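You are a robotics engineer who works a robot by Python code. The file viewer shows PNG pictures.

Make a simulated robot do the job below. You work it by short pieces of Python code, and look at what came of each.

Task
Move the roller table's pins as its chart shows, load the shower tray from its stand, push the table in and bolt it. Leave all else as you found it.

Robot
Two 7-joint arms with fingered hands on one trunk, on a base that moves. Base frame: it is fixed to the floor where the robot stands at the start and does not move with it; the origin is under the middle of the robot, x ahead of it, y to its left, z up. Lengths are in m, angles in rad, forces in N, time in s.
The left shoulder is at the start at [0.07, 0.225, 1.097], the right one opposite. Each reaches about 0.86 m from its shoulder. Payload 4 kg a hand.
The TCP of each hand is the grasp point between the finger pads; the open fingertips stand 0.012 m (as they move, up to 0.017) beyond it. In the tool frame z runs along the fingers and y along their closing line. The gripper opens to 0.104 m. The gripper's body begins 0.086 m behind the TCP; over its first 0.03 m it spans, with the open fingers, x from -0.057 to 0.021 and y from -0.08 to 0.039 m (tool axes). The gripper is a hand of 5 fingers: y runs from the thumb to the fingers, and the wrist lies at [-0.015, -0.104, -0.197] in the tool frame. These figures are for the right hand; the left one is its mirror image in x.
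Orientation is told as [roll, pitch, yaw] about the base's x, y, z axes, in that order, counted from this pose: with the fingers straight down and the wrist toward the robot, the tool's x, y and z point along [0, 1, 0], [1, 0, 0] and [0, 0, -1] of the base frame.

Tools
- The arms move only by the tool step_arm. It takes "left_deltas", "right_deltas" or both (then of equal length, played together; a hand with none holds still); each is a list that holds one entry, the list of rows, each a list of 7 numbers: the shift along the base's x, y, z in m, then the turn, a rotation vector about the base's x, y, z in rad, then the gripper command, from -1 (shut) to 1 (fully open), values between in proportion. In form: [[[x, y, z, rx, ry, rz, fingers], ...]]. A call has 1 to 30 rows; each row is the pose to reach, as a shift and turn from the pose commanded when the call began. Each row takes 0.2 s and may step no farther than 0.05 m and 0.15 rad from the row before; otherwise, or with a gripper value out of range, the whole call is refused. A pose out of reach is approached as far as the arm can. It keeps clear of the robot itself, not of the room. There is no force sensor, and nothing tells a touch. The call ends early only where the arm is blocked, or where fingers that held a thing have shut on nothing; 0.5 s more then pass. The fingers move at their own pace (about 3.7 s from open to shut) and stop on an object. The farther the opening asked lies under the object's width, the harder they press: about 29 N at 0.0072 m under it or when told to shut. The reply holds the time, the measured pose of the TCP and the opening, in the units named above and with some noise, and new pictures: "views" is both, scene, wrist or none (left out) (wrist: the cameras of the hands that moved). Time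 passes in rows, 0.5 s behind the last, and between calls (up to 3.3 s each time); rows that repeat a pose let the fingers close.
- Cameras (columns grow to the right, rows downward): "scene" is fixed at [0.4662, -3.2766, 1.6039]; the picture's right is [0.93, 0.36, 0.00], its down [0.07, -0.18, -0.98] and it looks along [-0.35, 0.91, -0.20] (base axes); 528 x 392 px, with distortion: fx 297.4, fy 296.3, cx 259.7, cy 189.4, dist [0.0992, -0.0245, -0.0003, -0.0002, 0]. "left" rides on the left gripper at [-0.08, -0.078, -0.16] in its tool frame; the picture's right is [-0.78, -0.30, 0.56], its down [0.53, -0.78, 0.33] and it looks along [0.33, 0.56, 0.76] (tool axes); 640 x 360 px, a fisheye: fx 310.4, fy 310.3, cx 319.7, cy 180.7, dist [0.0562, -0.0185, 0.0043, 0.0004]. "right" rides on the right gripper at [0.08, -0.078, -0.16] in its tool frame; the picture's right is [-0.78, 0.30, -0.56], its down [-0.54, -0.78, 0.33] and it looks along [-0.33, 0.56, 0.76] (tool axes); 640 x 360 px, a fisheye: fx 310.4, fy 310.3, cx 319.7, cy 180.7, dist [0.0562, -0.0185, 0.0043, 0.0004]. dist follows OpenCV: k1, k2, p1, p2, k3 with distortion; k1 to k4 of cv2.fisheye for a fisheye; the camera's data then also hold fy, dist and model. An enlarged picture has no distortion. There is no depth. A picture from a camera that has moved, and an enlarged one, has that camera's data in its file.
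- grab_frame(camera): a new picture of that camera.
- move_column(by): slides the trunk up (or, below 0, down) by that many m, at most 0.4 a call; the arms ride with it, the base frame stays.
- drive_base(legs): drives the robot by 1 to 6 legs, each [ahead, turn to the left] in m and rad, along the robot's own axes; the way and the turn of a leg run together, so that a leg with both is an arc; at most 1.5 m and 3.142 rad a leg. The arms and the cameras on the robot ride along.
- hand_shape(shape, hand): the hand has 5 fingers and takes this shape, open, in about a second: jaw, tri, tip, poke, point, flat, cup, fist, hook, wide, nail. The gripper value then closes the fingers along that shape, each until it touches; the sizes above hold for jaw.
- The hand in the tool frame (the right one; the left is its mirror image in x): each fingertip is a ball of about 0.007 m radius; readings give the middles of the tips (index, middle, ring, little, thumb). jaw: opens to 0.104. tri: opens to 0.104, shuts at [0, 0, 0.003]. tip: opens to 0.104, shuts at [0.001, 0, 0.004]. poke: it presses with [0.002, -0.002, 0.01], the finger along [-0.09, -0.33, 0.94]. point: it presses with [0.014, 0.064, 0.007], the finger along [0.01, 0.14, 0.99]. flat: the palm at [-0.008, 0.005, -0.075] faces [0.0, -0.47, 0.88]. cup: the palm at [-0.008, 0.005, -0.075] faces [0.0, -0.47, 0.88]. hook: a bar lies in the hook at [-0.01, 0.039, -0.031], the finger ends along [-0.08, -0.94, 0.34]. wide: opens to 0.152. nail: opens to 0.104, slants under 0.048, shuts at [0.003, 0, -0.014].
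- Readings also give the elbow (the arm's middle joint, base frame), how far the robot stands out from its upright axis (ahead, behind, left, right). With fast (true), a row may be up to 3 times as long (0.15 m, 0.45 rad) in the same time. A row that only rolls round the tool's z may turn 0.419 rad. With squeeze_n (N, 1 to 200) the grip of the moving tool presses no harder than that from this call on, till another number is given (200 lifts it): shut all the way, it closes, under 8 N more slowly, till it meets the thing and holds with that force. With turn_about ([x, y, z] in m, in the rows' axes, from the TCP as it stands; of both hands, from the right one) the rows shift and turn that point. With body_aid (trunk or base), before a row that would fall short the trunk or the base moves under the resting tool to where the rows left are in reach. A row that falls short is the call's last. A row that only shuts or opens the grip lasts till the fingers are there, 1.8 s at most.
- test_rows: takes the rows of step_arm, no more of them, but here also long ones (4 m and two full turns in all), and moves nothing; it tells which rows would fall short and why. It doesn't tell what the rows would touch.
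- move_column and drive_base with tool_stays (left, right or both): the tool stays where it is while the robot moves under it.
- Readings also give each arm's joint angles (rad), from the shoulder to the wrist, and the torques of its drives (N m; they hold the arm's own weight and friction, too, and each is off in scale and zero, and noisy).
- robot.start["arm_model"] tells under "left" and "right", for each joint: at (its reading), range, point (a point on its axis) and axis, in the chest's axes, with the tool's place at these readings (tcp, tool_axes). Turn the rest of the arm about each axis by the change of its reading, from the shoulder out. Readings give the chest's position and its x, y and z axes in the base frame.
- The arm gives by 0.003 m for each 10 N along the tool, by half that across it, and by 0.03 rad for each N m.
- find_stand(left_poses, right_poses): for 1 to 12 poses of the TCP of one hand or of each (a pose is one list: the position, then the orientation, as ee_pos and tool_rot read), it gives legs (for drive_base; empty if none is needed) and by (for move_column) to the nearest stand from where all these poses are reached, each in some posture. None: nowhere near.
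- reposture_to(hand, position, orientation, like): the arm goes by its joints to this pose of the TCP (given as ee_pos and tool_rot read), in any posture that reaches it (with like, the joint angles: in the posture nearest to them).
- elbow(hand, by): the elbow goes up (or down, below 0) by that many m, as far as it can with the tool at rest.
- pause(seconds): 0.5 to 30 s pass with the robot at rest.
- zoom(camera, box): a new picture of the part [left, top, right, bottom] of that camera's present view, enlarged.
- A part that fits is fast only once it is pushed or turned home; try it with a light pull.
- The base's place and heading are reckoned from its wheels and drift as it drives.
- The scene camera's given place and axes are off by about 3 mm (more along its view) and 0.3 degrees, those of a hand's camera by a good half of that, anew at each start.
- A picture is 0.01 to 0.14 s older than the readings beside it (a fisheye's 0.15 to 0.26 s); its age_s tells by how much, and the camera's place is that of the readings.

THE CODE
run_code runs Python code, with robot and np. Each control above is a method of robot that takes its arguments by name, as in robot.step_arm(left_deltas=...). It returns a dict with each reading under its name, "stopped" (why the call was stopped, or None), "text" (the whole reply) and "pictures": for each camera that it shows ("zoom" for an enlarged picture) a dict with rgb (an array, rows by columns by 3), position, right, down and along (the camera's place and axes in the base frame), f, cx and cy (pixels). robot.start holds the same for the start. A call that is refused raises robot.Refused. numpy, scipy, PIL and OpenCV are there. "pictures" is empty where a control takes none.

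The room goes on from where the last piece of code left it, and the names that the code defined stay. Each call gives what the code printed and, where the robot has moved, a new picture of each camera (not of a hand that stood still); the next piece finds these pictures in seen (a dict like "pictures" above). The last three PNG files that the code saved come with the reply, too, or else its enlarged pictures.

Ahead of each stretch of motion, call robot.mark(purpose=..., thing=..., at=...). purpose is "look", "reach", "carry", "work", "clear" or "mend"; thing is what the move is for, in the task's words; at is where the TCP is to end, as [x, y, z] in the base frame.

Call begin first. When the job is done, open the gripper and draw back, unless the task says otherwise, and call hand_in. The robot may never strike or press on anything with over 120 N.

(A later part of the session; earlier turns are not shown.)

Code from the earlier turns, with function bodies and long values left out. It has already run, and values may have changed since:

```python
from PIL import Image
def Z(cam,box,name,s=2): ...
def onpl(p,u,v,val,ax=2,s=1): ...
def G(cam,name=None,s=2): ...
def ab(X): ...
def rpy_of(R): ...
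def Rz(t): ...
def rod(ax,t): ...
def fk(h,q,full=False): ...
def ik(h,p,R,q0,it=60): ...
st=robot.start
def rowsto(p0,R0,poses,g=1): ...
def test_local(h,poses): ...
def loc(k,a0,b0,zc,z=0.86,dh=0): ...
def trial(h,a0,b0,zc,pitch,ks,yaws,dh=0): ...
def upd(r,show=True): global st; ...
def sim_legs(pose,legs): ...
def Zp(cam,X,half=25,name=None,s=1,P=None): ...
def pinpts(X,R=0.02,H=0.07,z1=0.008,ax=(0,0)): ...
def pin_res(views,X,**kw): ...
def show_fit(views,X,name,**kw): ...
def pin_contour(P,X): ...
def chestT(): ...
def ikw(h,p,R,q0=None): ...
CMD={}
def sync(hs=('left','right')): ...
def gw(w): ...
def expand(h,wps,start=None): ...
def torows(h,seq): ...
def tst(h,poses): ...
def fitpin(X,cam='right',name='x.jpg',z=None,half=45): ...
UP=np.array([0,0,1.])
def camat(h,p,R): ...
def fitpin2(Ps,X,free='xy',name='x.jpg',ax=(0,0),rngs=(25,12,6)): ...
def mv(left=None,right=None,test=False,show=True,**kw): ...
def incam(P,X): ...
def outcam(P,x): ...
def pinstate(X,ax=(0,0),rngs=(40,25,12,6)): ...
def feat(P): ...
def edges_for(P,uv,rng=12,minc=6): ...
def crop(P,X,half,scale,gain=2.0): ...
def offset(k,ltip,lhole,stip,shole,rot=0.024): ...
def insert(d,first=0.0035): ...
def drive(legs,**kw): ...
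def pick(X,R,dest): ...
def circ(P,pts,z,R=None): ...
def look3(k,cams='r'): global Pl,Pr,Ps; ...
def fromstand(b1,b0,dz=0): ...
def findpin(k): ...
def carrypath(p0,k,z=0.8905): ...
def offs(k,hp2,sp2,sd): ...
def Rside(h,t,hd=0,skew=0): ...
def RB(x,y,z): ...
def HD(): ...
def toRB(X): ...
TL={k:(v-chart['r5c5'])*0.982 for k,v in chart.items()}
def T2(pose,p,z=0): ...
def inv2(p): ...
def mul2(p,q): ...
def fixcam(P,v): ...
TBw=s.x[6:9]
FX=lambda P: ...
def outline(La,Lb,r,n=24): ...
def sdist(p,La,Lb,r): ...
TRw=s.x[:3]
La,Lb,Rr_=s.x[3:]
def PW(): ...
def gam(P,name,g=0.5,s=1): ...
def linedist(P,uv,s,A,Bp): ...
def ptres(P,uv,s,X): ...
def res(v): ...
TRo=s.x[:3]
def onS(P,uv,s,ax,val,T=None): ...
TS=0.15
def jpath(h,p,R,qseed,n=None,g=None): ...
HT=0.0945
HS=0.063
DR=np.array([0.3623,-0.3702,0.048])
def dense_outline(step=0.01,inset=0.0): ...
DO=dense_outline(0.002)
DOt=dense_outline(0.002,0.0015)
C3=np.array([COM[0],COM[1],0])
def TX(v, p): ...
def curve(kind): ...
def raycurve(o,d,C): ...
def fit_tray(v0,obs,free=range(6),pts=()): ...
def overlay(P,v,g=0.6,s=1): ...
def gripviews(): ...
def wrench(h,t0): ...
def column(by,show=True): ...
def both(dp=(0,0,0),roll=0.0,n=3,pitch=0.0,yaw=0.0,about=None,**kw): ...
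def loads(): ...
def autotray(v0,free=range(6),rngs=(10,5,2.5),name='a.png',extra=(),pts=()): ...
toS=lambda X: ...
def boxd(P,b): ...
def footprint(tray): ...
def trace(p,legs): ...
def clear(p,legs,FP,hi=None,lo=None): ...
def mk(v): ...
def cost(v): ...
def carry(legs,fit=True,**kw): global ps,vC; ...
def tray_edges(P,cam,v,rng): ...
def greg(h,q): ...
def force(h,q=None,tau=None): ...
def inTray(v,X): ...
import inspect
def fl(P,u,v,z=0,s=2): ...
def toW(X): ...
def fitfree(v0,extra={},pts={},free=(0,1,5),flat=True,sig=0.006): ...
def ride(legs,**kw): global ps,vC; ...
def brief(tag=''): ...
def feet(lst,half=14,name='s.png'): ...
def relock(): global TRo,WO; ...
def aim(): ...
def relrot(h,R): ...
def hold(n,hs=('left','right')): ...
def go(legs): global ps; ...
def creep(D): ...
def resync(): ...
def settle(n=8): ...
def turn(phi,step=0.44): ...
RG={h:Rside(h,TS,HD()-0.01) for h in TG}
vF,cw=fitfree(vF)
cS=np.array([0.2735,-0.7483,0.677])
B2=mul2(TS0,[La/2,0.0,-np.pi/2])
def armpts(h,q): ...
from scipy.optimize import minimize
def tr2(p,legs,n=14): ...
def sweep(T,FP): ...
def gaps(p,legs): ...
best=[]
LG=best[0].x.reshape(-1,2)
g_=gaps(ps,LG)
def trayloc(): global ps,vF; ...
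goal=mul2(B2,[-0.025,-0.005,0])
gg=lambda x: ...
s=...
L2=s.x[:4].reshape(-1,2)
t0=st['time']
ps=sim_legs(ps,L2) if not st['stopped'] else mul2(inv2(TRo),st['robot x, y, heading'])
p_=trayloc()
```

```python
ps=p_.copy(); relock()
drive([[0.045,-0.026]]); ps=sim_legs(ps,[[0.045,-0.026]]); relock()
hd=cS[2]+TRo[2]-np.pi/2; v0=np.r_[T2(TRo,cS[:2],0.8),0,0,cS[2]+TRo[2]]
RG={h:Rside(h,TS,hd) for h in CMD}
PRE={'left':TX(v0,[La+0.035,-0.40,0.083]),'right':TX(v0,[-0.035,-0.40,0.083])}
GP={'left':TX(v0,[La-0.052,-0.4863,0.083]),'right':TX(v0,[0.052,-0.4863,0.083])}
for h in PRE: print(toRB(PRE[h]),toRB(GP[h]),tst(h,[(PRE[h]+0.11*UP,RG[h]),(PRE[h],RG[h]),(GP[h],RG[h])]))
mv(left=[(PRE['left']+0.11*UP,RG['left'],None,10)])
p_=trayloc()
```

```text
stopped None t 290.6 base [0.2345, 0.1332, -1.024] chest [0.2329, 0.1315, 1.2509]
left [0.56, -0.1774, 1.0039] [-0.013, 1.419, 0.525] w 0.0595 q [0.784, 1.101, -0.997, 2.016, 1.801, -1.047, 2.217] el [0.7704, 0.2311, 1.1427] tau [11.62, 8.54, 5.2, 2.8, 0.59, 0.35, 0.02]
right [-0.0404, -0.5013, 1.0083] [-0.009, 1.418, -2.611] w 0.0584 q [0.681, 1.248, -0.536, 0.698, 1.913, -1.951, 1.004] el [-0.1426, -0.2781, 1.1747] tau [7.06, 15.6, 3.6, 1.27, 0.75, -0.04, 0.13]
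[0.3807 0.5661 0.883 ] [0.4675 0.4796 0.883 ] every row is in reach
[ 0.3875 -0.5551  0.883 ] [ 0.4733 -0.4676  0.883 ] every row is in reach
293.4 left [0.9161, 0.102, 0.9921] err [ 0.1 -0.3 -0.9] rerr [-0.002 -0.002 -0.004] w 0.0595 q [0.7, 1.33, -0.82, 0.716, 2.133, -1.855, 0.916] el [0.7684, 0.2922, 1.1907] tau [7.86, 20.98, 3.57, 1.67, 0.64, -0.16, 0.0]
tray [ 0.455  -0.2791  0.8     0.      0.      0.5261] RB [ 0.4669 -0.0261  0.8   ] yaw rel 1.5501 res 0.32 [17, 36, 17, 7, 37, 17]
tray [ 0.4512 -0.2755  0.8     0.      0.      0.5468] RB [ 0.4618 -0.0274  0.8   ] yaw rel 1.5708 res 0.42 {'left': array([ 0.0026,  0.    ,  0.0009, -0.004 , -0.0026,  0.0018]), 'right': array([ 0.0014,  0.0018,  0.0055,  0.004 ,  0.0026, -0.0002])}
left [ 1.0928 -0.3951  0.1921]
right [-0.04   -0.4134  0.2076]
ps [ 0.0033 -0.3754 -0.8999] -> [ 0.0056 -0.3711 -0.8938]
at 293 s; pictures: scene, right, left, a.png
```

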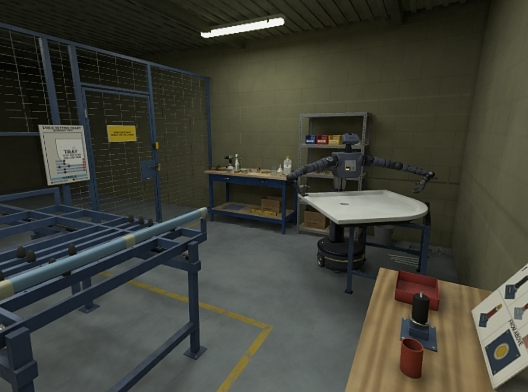

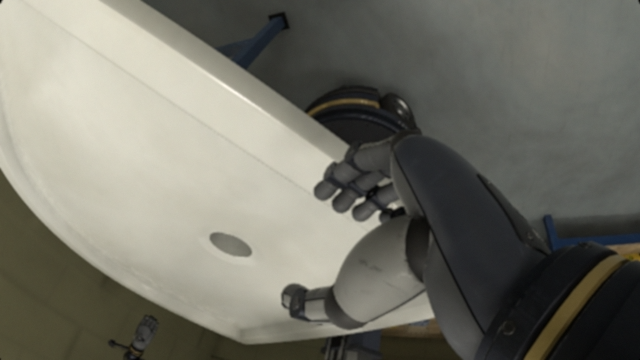

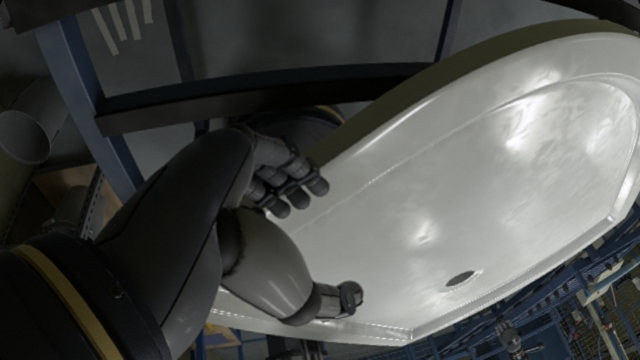

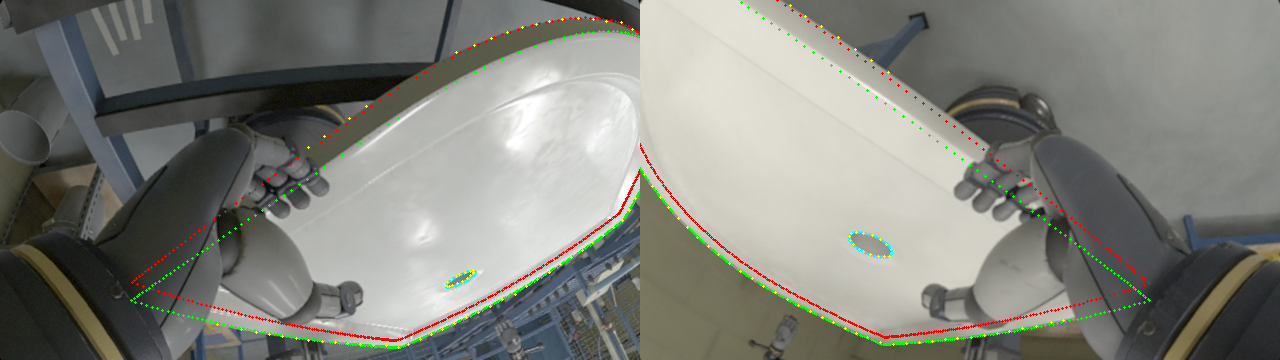

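```python
v0=np.r_[0.453,-0.277,0.8,0,0,0.54]; hd=v0[5]-np.pi/2
RG={h:Rside(h,TS,hd) for h in CMD}
PRE={'left':TX(v0,[La+0.037,-0.41,0.083]),'right':TX(v0,[-0.037,-0.41,0.083])}
mv(**{h:[(PRE[h]+0.012*UP,RG[h],None,3),(PRE[h],RG[h],None,2)] for h in PRE})
vF=autotray(v0,rngs=(20,10,5,2.5)); vF,cw=fitfree(vF)
```

```text
EXTRA {'left hand out of reach, approached as far as the arm can': 'row 3 (row 3: the arm is stretched; short by 0.016 m and 0.0 rad)'}
294.7 left [0.9234, 0.0853, 0.9123] err [-0.7  3.2 29.3] rerr [-0.003 -0.003  0.002] w 0.0595 q [0.935, 0.988, -0.92, 0.101, 1.862, -1.901, 0.592] el [0.7759, 0.1857, 1.1483] tau [10.45, 14.87, 1.07, 1.86, 0.61, -0.35, -0.02]
294.7 right [-0.0399, -0.4976, 0.8952] err [ 1.1 -1.2 12.2] rerr [-0.     0.002 -0.003] w 0.0584 q [0.866, 0.969, -0.668, 0.127, 1.672, -1.878, 0.611] el [-0.0622, -0.3193, 1.1371] tau [8.79, 12.44, 0.49, 1.55, 0.49, -0.21, 0.21]
tray [ 0.4537 -0.2843  0.7994 -0.005   0.005   0.4985] RB [ 0.4707 -0.0289  0.7994] yaw rel 1.5245 res 0.38 [11, 18, 17, 10, 17, 14]
tray [ 0.4508 -0.2782  0.8     0.      0.      0.5495] RB [ 0.464  -0.0283  0.8   ] yaw rel 1.5755 res 0.38 {'left': array([ 0.0091, -0.0038,  0.0009, -0.0039, -0.0013,  0.0062]), 'right': array([ 0.0016, -0.0008, -0.0007,  0.0039,  0.0013, -0.0014])}
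left [ 1.0923 -0.4127  0.1123]
right [-0.0336 -0.4067  0.0952]
at 295 s; pictures: scene, right, left, a.png
```

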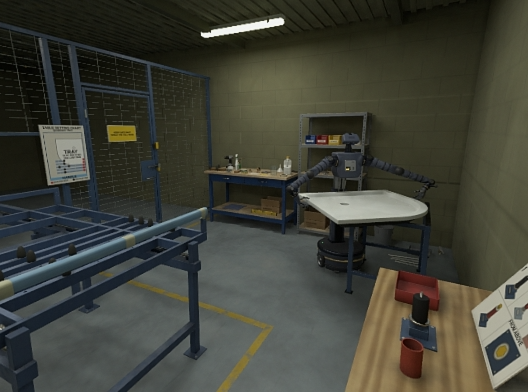

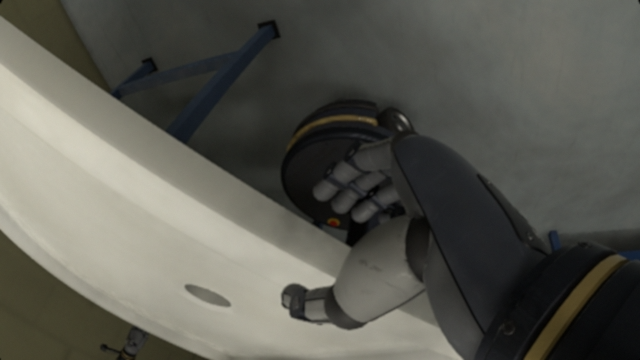

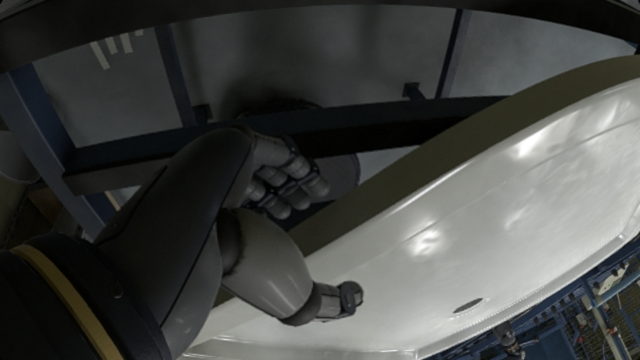

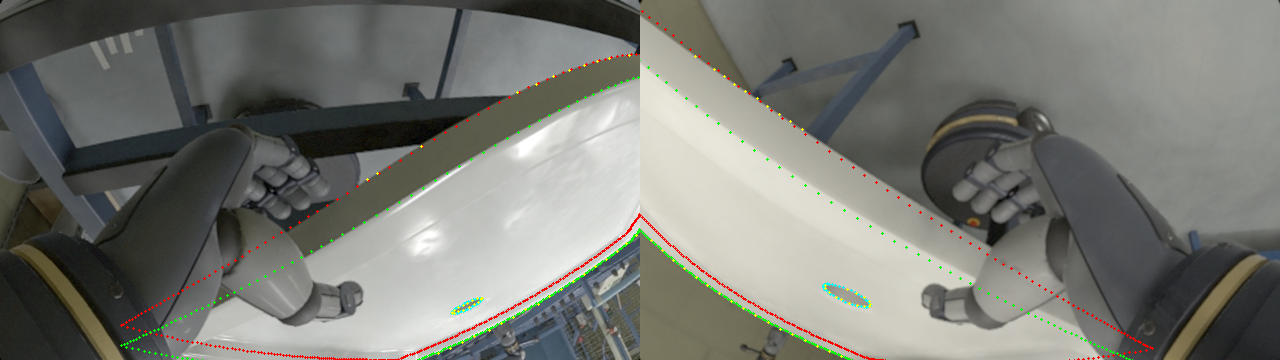

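```python
src=inspect.getsource(mv).replace("any('short' in k for k in extra)","any('short' in k or 'out of reach' in k for k in extra)"); mv_src=src; exec(src)
a_=aim()
for h in CMD: CMD[h]=(a_[h][0],CMD[h][1],CMD[h][2]); print(h,a_[h][0],st[h+'_ee_pos'])
v0=np.r_[0.451,-0.277,0.8,0,0,0.547]; hd=v0[5]-np.pi/2
RG={h:Rside(h,TS,hd) for h in CMD}
def trayp(h,d,y): return TX(v0,[La+0.003-d if h=='left' else -0.003+d,-y,0.083])
WP={h:[(trayp(h,-0.03,0.375),RG[h],None,2),(trayp(h,0.03,0.43),RG[h],None,3),(trayp(h,0.052,0.4863),RG[h],None,3)] for h in CMD}
for h in WP: print([ikw(h,w[0],w[1],[0.8,1.1,-0.7,0.6,1.9,-1.8,0.9])[0].round(2).tolist() for w in WP[h]])
mv(**WP)
vF,cw=fitfree(v0)
```

```text
left [0.9235 0.0847 0.9108] [0.9234, 0.0853, 0.9123]
right [-0.0415 -0.498   0.8944] [-0.0399, -0.4976, 0.8952]
[[0.51, 1.15, -0.68, 0.53, 2.02, -1.77, 0.74], [0.5, 1.13, -0.66, 0.77, 2.03, -1.65, 0.96], [0.74, 0.97, -0.73, 0.57, 1.9, -1.7, 0.97]]
[[0.54, 1.13, -0.69, 0.5, 1.99, -1.78, 0.73], [0.53, 1.11, -0.67, 0.75, 2.01, -1.66, 0.96], [0.76, 0.95, -0.74, 0.54, 1.88, -1.7, 0.96]]
296.8 left [0.8853, -0.0264, 0.8834] err [-0.5 -1.9  0.4] rerr [-0.001 -0.001 -0.005] w 0.0596 q [0.771, 1.002, -0.876, 0.586, 2.016, -1.665, 0.958] el [0.7671, 0.206, 1.1225] tau [13.7, 14.68, 3.36, 2.92, 1.51, -0.46, 0.13]
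296.8 right [0.0694, -0.5195, 0.8776] err [-2.3  0.7 -5.4] rerr [ 0.005 -0.011 -0.005] w 0.0584 q [0.703, 0.934, -0.579, 0.555, 1.778, -1.737, 0.967] el [-0.0696, -0.3009, 1.1068] tau [15.49, 11.19, 4.55, 4.54, 2.55, -0.83, 0.42]
tray [ 0.451  -0.2812  0.8     0.      0.      0.5416] RB [ 0.4667 -0.0296  0.8   ] yaw rel 1.5676 res 0.38 {'left': array([ 0.0037, -0.0004, -0.0002, -0.0027, -0.0008,  0.0012]), 'right': array([-0.0001,  0.0053, -0.0018,  0.0027,  0.0008, -0.0011])}
left [ 1.0029 -0.4814  0.0834]
right [ 0.0496 -0.4833  0.0776]
at 297 s; pictures: scene, right, left
```

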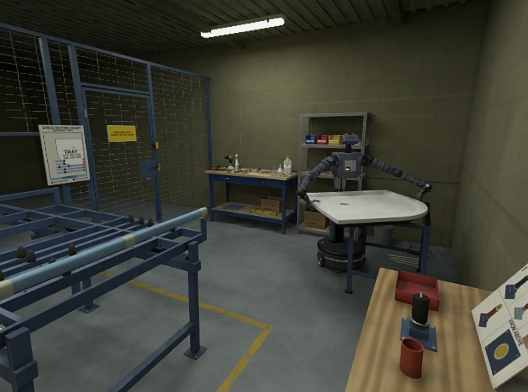

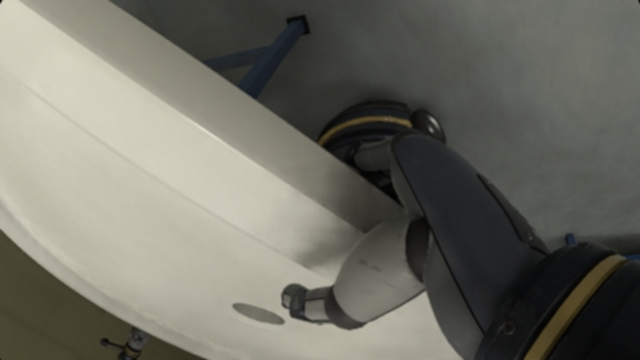

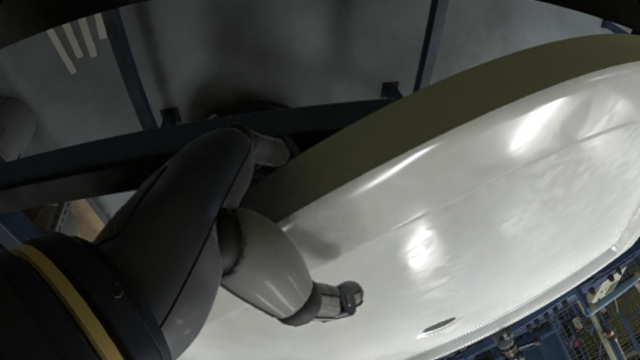

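```python
print({h:force(h)[0] for h in CMD},[st[h+'_fingertips'] for h in CMD])
mv(**{h:[(None,None,-1,2)] for h in CMD}); brief()
print([st[h+'_fingertips'] for h in CMD])
vF,cw=fitfree(v0); vC=autotray(vF)
for h in GP: print(h,inTray(vC,st[h+'_ee_pos']))
```

```text
{'left': array([ 2.1,  3.1, -6.6, -0.3,  0.1, -0.4]), 'right': array([-1.3, -7.3, -8.2, -0.2, -0.2,  0.6])} [[[-0.0058, 0.0365, 0.0038], [0.0107, 0.0369, 0.003], [0.0263, 0.0369, 0.0007], [0.0444, 0.043, -0.0138], [0.0003, -0.0376, 0.0027]], [[0.0058, 0.0364, 0.0045], [-0.0115, 0.0362, 0.0038], [-0.0267, 0.0374, 0.001], [-0.0434, 0.0388, -0.0108], [0.0003, -0.0376, 0.0033]]]
300.1 left [0.8845, -0.0239, 0.8828] err [-1.3  0.6 -0.2] rerr [-0.024  0.024 -0.007] w 0.0147 q [0.78, 0.983, -0.874, 0.538, 2.025, -1.691, 0.925] el [0.7678, 0.1984, 1.1166] tau [13.49, 12.63, 2.92, 3.15, 1.27, -1.01, 0.17]
300.1 right [0.0719, -0.52, 0.8821] err [ 0.2  0.2 -0.9] rerr [ 0.014 -0.037 -0.002] w 0.0139 q [0.726, 0.92, -0.579, 0.51, 1.78, -1.759, 0.939] el [-0.063, -0.3086, 1.103] tau [12.38, 10.32, 3.05, 4.13, 1.36, -0.84, 0.34]
 300.1 None tilt -0.0017 0.0002 cz 1.2508 | l err [-1. -1. -0.] F [ 3.  5. -6.] | r err [-0.  0. -1.] F [ 1. -8. -3.]
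[[[-0.0052, 0.013, 0.0012], [0.0116, 0.0033, 0.0018], [0.0274, 0.0119, -0.0009], [0.0435, 0.0356, -0.0116], [-0.0003, -0.0161, 0.0015]], [[0.0066, 0.0114, 0.0009], [-0.0115, 0.0019, 0.001], [-0.0266, 0.0076, -0.0013], [-0.0438, 0.0446, -0.0133], [0.0001, -0.0175, 0.0025]]]
tray [ 0.4531 -0.2792  0.8     0.      0.      0.536 ] RB [ 0.466  -0.0268  0.8   ] yaw rel 1.562 res 0.37 {'left': array([ 0.0092, -0.0029,  0.0016, -0.003 , -0.0013,  0.0031]), 'right': array([ 0.0002,  0.0009, -0.0007,  0.003 ,  0.0013, -0.0004])}
left [ 1.0008 -0.4767  0.0828]
right [ 0.0488 -0.4882  0.0821]
tray [ 0.4561 -0.2862  0.8012 -0.005   0.0045  0.4925] RB [ 0.4735 -0.0278  0.8012] yaw rel 1.5185 res 0.41 [12, 18, 16, 4, 20, 13]
left [ 1.0006 -0.4477  0.084 ]
right [ 0.05   -0.5006  0.0788]
at 300 s; pictures: scene, right, left, a.png
```

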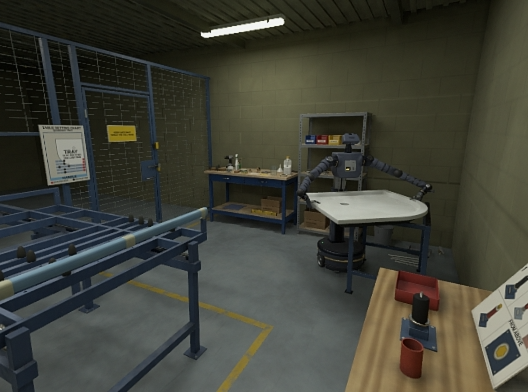

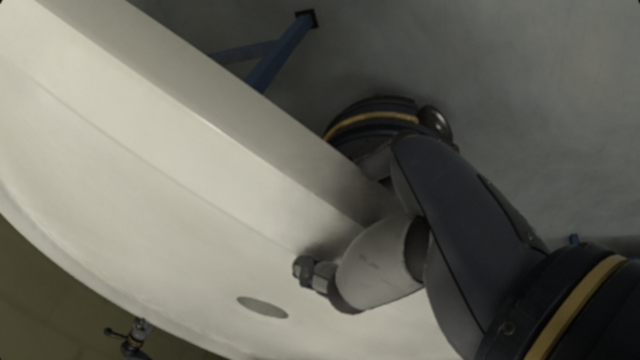

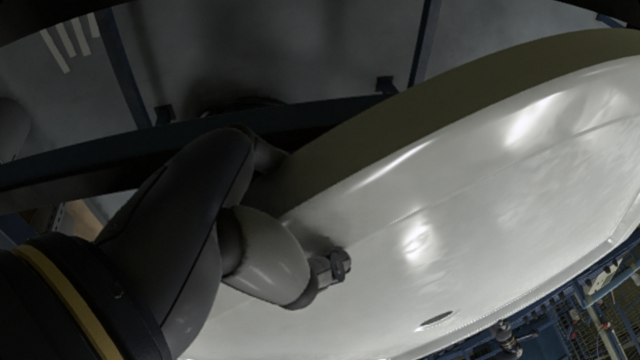

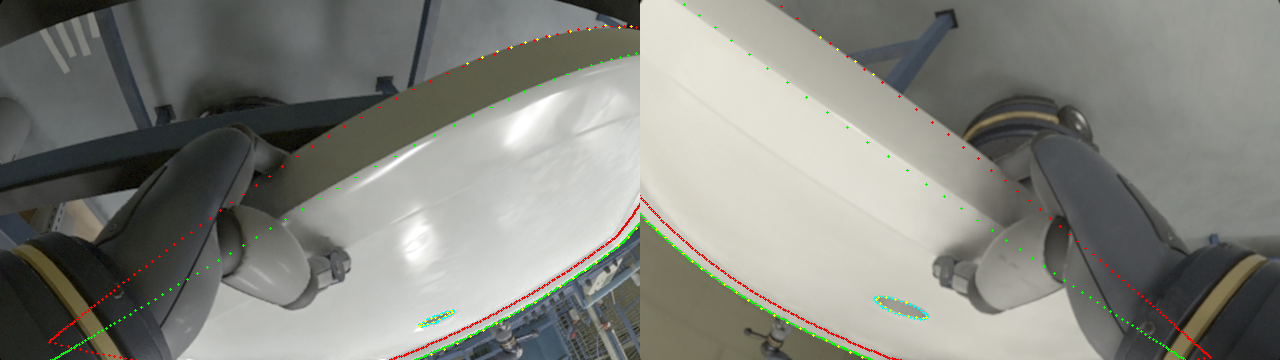

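```python
print(La,Lb,Rr_,HS,HT,C3,DR,DO.shape,DO[[0,1,100,300,500,-1]],DOt[[0,1,100,300,500,-1]])
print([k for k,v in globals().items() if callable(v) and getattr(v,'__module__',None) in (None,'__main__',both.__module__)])
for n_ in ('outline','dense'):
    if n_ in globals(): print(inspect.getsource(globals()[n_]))
ims=[];ZP=[]
for cam,X in (('right',[La,0,0.0945]),('left',[0,0,0.0945]),('left',[0,-Lb,0.0945]),('right',[La-0.16,-Lb+0.16,0.0945])):
    P=Zp(cam,TX(vF,X),half=25); ZP.append(P); ims.append(overlay(P,vF,g=0.7,s=1))
Image.fromarray(np.vstack([np.hstack(ims[:2]),np.hstack(ims[2:])])).save('s.png')
```

```text
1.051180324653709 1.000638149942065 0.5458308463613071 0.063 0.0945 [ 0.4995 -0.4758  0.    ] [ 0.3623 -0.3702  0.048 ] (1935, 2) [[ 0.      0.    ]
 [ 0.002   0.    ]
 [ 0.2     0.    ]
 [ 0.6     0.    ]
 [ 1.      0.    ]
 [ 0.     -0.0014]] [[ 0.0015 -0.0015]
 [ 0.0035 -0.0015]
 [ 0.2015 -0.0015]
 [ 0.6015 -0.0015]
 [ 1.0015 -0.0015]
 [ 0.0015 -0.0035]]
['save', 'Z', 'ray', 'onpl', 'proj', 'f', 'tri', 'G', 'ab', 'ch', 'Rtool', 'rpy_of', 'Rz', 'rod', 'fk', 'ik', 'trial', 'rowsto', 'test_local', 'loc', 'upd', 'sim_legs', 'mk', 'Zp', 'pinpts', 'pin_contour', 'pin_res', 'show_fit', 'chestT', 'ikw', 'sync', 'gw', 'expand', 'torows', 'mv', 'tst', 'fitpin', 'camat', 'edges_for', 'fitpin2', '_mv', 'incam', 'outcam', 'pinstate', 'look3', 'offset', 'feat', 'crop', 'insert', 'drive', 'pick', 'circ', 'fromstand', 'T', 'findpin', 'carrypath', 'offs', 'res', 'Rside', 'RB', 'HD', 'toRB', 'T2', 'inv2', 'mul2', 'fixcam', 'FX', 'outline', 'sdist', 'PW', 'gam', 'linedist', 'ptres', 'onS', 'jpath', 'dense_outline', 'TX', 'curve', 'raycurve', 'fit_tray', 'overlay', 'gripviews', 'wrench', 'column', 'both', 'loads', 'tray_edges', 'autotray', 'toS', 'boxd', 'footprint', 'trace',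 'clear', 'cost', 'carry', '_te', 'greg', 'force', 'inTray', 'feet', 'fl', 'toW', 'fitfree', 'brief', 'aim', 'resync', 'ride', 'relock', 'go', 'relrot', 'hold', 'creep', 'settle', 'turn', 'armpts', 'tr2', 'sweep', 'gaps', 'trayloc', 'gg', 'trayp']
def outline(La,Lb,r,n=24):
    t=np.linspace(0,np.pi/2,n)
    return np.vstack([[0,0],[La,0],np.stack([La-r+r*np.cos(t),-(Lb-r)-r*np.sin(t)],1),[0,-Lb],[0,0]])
at 300 s; pictures: s.png
```

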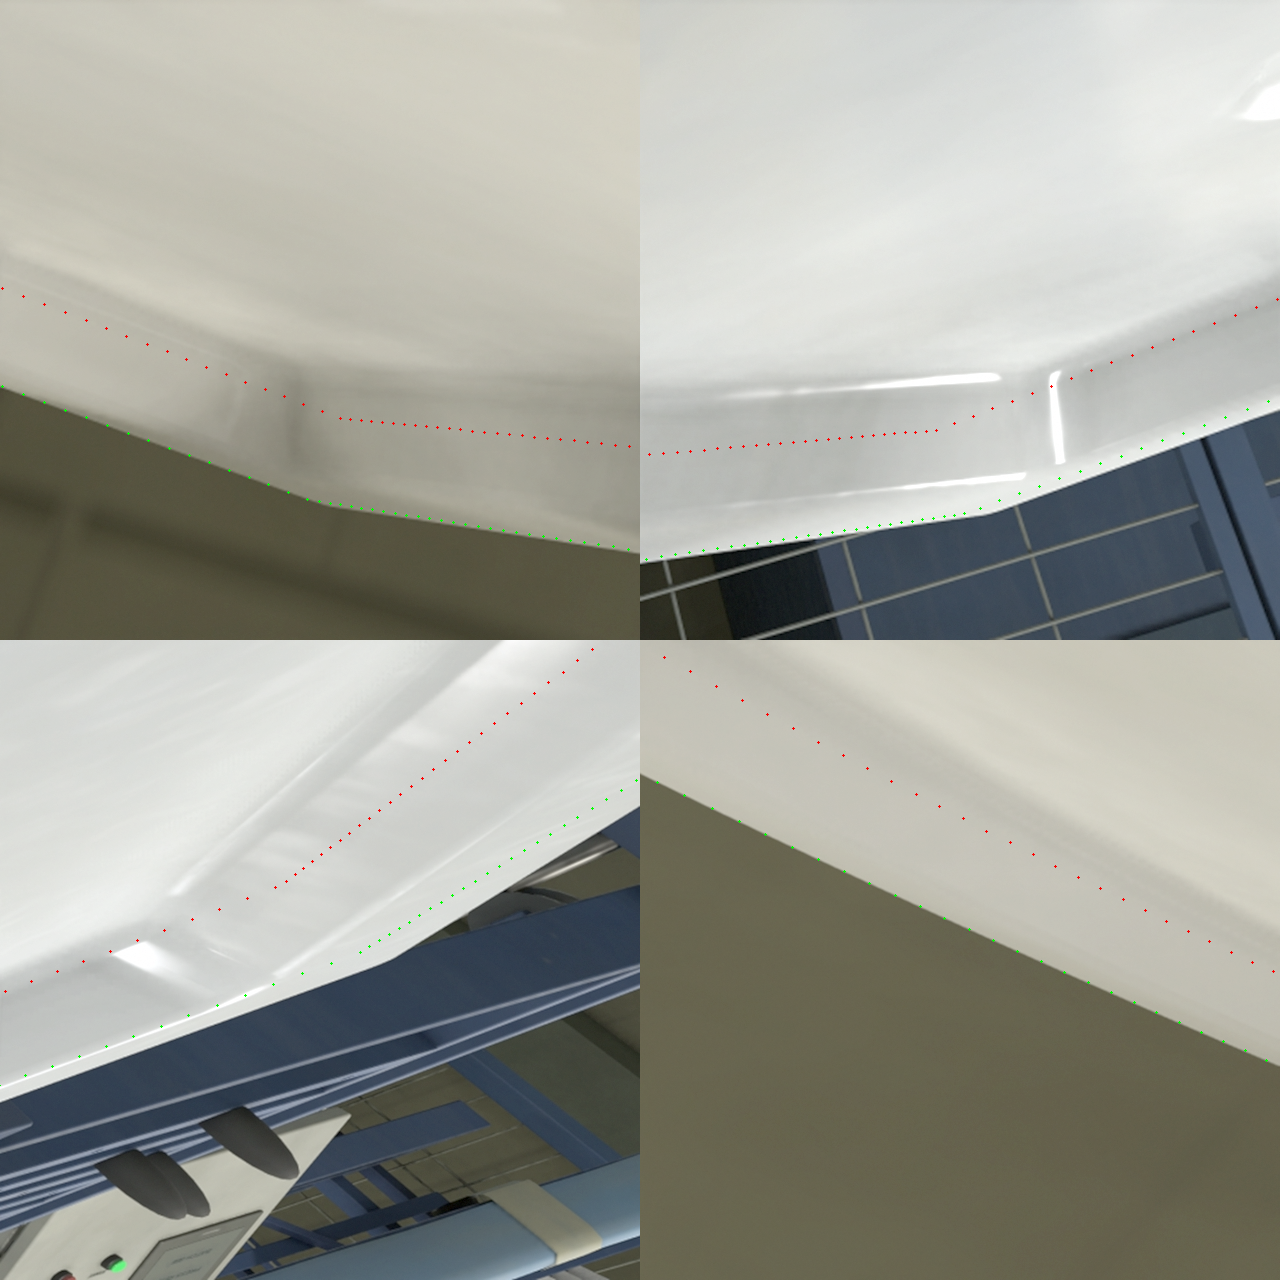

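```python
def dens(La,Lb,r,i=0.0):
    O=outline(La-2*i,Lb-2*i,r-i,200)+[i,-i]; s=np.r_[0,np.cumsum(np.linalg.norm(np.diff(O,axis=0),axis=1))]; t=np.linspace(0,s[-1],1936)[:-1]
    return np.stack([np.interp(t,s,O[:,0]),np.interp(t,s,O[:,1])],1)
pt={'right':[(ZP[0],(330,506),lambda:[La-0.002,-0.002,0.0945])],'left':[(ZP[1],(348,514),lambda:[0.002,-0.002,0.0945]),(ZP[2],(383,322),lambda:[0.002,-Lb+0.002,0.0945])]}
keep=(La,Rr_,DO,DOt,DR.copy())
for La in (1.051,1.056,1.06,1.064):
    DO=dens(La,Lb,Rr_); DOt=dens(La,Lb,Rr_,0.0015); print(La)
    v_,cw=fitfree(vF,{},{c:[(P,uv,f()) for P,uv,f in l] for c,l in pt.items()})
```

```text
1.051
tray [ 0.4518 -0.2798  0.8     0.      0.      0.5429] RB [ 0.4658 -0.0282  0.8   ] yaw rel 1.5689 res 0.35 {'left': array([ 0.009 , -0.0063,  0.0011, -0.003 , -0.0012,  0.0062]), 'right': array([ 0.0006,  0.0006, -0.001 ,  0.0029,  0.0012, -0.0011])}
left [ 1.0022 -0.4803  0.0828]
right [ 0.0501 -0.4852  0.0821]
1.056
tray [ 0.4491 -0.2795  0.8     0.      0.      0.547 ] RB [ 0.4642 -0.0304  0.8   ] yaw rel 1.573 res 0.39 {'left': array([ 0.0086, -0.0051,  0.0008, -0.0014, -0.0009,  0.0052]), 'right': array([ 0.0009, -0.    ,  0.0005,  0.0013,  0.0009, -0.0016])}
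left [ 1.0043 -0.484   0.0828]
right [ 0.0522 -0.485   0.0821]
1.06
tray [ 0.4471 -0.2802  0.8     0.      0.      0.55  ] RB [ 0.4637 -0.0324  0.8   ] yaw rel 1.576 res 0.38 {'left': array([ 0.009 , -0.0039,  0.0014, -0.0002, -0.0004,  0.0047]), 'right': array([ 0.0012, -0.0012,  0.0014,  0.0002,  0.0004, -0.0024])}
left [ 1.0063 -0.486   0.0828]
right [ 0.0543 -0.4842  0.0821]
1.064
tray [ 0.4463 -0.28    0.8     0.      0.      0.5527] RB [ 0.4631 -0.0329  0.8   ] yaw rel 1.5787 res 0.31 {'left': array([ 0.0092, -0.0057,  0.0021,  0.    , -0.0004,  0.0064]), 'right': array([ 0.0009, -0.0013,  0.002 , -0.    ,  0.0004, -0.0025])}
left [ 1.0068 -0.4879  0.0828]
right [ 0.0548 -0.4835  0.0821]
at 300 s; pictures: none, as the robot has not moved
```

```python
La=1.06; DO=dens(La,Lb,Rr_); DOt=dens(La,Lb,Rr_,0.0015); DR=keep[4]+[0.0045,0,0]; C3=np.array([0.504,-0.4758,0]); COM=C3[:2].copy()
vF,cw=fitfree(np.r_[0.451,-0.278,0.8,0,0,0.549],{},{c:[(P,uv,f()) for P,uv,f in l] for c,l in pt.items()})
vC=vF.copy(); tau0={h:np.array(st[h+'_joint torques']) for h in GP}
robot.mark(purpose='carry',thing='shower tray',at=(CMD['right'][0]+0.14*UP).tolist())
both((-0.004,0,0.062),roll=0.04,pitch=-0.005,n=13,show=False); brief(); loads()
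vC[2]+=0.035; vC=autotray(vC,rngs=(20,10,5,2.5))
for h in GP: print(h,inTray(vC,st[h+'_ee_pos']))
```

```text
tray [ 0.4509 -0.2754  0.8     0.      0.      0.5504] RB [ 0.4616 -0.0267  0.8   ] yaw rel 1.5764 res 0.39 {'left': array([ 0.009 , -0.0035,  0.0001, -0.0001, -0.0003,  0.0043]), 'right': array([ 0.0008,  0.0007,  0.0023,  0.0001,  0.0003, -0.0003])}
left [ 1.0051 -0.4882  0.0828]
right [ 0.053  -0.486   0.0821]
 303.2 None tilt -0.0101 0.0005 cz 1.2502 | l err [  2.   0. -20.] F [  5.   8. -51.] | r err [  0.  -0. -20.] F [  3. -14. -51.]
left RB [0.4702 0.4755 0.925 ] dtau [16.2 13.5 12.   4.5  7.7 -1.7 -0.5] rot [-0.035  0.012  0.   ] fy [0.0166, 0.0056, 0.0127, 0.036, -0.0142]
right RB [ 0.471  -0.4781  0.9246] dtau [16.8 11.2 12.6  7.   6.5 -2.8 -0.6] rot [ 0.047  0.017 -0.004] fy [0.0169, 0.0035, 0.01, 0.0467, -0.0153]
tilt -0.0101 chest [0.2401, 0.1212, 1.2502]
tray [ 0.4491 -0.2722  0.8392  0.0538  0.0022  0.5383] RB [ 0.458  -0.0267  0.8392] yaw rel 1.5643 res 0.19 [16, 18, 17, 11, 19, 13]
left [ 1.006  -0.48    0.0872]
right [ 0.0525 -0.4872  0.0851]
at 303 s; pictures: scene, right, left, a.png
```

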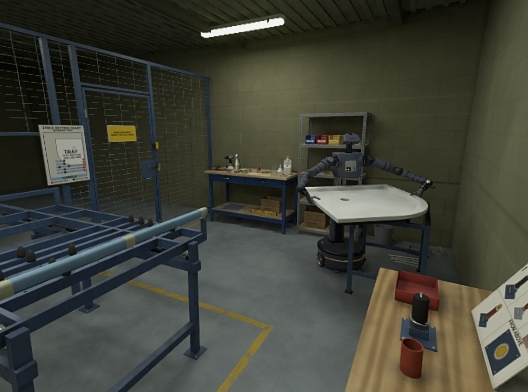

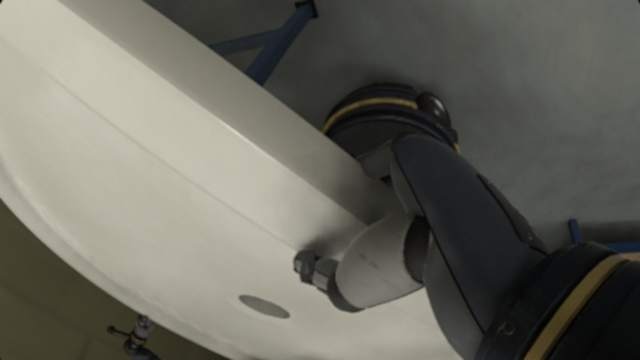

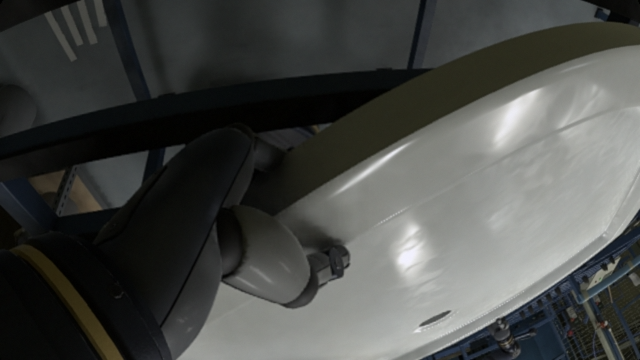

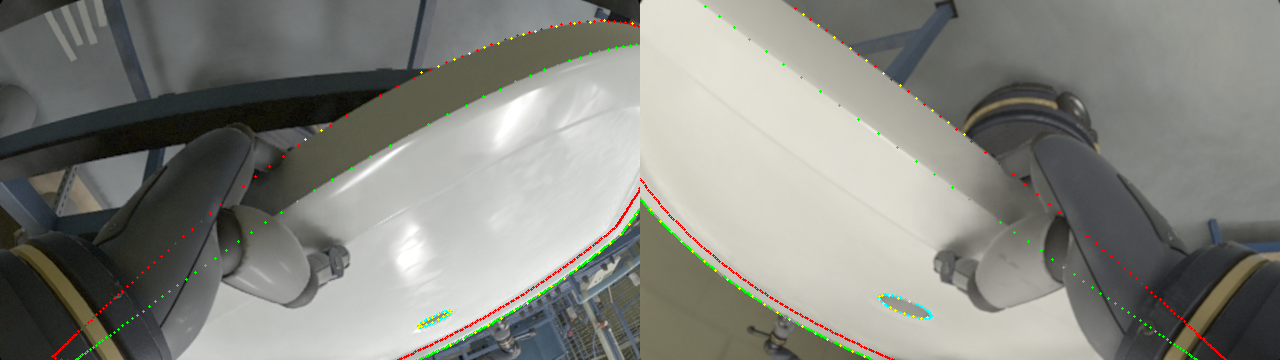

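```python
HOLD={'left':(np.array([0.465,0.4785,1.062]),np.array([0.05,-0.045,0.002])),'right':(np.array([0.467,-0.477,1.062]),np.array([-0.05,-0.045,0.002]))}
print([toRB(CMD[h][0]) for h in CMD],[relrot(h,CMD[h][1]) for h in CMD])
hold(20); brief(); loads()
vC[2]+=0.117; vC[3]-=0.04; vC=autotray(vC,rngs=(20,10,5,2.5))
for h in GP: print(h,inTray(vC,st[h+'_ee_pos']),st[h+'_joint angles'],st[h+'_joint torques'])
```

```text
[array([0.4685, 0.4753, 0.945 ]), array([ 0.4706, -0.4779,  0.945 ])] [array([ 0.04 , -0.005,  0.002]), array([-0.04 , -0.005,  0.002])]
 307.6 None tilt -0.0102 0.0002 cz 1.25 | l err [  5.  -0. -22.] F [ 12.   6. -52.] | r err [  5.   1. -25.] F [  3.  -6. -51.]
left RB [0.4699 0.4781 1.0398] dtau [15.6 16.9 15.2  2.9  7.6 -0.1 -0.4] rot [-0.034 -0.021  0.002] fy [0.0166, 0.0056, 0.0127, 0.0355, -0.0142]
right RB [ 0.4721 -0.4762  1.0372] dtau [16.5 16.  17.   4.2  6.3 -0.2 -0.7] rot [ 0.04  -0.015 -0.007] fy [0.0169, 0.0035, 0.01, 0.0467, -0.0153]
tilt -0.0102 chest [0.2404, 0.1214, 1.25]
tray [ 0.4536 -0.274   0.9529  0.0285  0.0008  0.5338] RB [ 0.4619 -0.0237  0.9529] yaw rel 1.5598 res 0.22 [11, 18, 17, 12, 19, 14]
left [ 1.0058 -0.4758  0.0874] [0.841, 1.293, -0.808, 1.007, 2.162, -1.763, 1.262] [29.04, 29.54, 18.16, 6.09, 8.91, -1.15, -0.23]
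right [ 0.0515 -0.4886  0.0844] [0.663, 1.218, -0.482, 1.026, 2.019, -1.829, 1.328] [28.85, 26.29, 20.09, 8.29, 7.68, -1.06, -0.32]
at 308 s; pictures: scene, right, left, a.png
```

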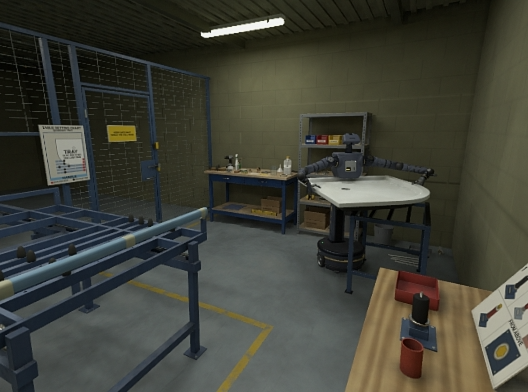

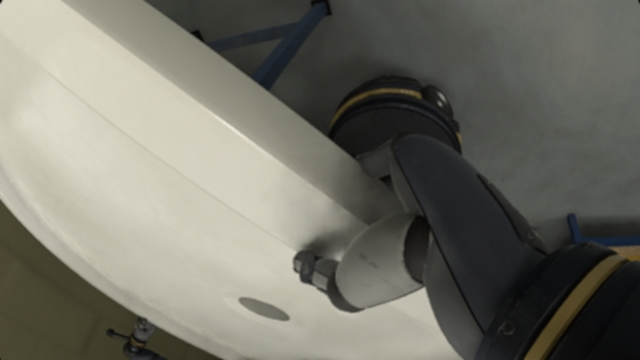

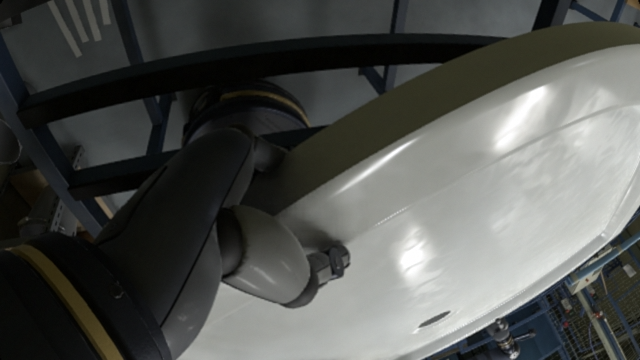

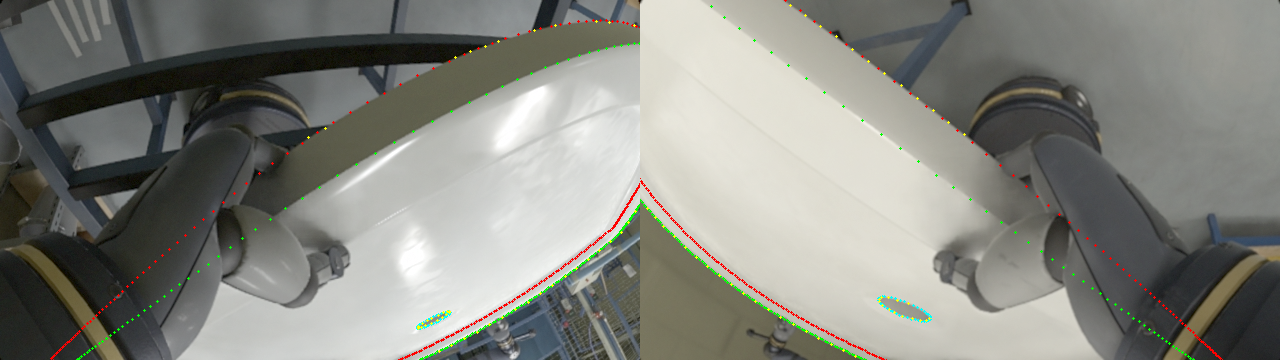

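```python
TBS=mul2(inv2(TRw),TBw); print(TBS)
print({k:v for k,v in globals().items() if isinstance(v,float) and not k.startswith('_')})
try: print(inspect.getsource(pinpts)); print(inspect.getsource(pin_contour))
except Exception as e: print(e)
print(TL)
f_=toRB(onpl(G('right'),321,7,0.005)); print(f_,T2(inv2(ps),[0.22,-0.92]),ps)
Ps=FX(Z('scene',[0,80,220,260],'s.png',3))
Pl=Z('left',[440,230,640,360],'a.png',2)
```

```text
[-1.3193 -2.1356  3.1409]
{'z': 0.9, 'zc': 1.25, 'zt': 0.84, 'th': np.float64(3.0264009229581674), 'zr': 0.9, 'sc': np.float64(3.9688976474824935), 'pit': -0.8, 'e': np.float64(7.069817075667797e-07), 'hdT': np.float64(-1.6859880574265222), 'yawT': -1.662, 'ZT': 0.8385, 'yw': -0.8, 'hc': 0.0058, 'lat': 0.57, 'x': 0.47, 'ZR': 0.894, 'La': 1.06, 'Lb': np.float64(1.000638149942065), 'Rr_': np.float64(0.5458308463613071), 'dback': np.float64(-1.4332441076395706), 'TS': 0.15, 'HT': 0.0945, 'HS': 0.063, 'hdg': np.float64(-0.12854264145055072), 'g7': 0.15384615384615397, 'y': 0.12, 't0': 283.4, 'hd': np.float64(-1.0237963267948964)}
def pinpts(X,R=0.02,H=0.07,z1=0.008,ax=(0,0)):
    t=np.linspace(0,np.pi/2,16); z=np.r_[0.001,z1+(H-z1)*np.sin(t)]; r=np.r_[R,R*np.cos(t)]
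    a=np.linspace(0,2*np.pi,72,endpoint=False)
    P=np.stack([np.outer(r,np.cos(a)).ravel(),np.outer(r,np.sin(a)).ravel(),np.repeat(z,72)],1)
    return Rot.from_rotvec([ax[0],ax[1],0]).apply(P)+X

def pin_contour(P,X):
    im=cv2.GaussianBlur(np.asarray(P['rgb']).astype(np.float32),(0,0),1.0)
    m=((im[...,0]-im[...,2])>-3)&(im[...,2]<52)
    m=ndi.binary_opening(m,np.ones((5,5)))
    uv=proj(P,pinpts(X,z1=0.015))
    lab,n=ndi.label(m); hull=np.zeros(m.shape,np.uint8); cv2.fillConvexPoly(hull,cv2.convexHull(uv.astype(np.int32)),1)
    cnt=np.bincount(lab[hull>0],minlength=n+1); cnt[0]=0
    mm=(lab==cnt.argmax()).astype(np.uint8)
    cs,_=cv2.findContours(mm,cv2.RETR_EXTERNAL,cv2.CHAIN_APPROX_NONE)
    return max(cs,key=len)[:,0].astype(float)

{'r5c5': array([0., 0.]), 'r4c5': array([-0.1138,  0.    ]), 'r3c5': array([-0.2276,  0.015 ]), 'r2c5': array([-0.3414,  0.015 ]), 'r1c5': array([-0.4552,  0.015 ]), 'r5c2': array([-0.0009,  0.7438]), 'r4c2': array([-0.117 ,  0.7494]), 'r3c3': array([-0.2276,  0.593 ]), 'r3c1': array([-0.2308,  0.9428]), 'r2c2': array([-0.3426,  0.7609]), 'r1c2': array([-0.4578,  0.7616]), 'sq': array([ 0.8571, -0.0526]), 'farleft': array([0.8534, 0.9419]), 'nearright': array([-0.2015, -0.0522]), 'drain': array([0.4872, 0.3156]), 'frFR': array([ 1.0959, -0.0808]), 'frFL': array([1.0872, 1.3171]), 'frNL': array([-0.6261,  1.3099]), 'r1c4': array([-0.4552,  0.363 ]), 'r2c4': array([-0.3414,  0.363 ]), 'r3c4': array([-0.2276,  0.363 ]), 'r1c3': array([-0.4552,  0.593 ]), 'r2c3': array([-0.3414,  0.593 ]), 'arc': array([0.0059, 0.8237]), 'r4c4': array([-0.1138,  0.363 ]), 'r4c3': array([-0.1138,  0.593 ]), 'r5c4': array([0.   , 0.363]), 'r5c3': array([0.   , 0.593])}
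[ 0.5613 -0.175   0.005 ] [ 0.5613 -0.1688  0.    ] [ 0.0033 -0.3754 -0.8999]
at 308 s; pictures: s.png, a.png
```

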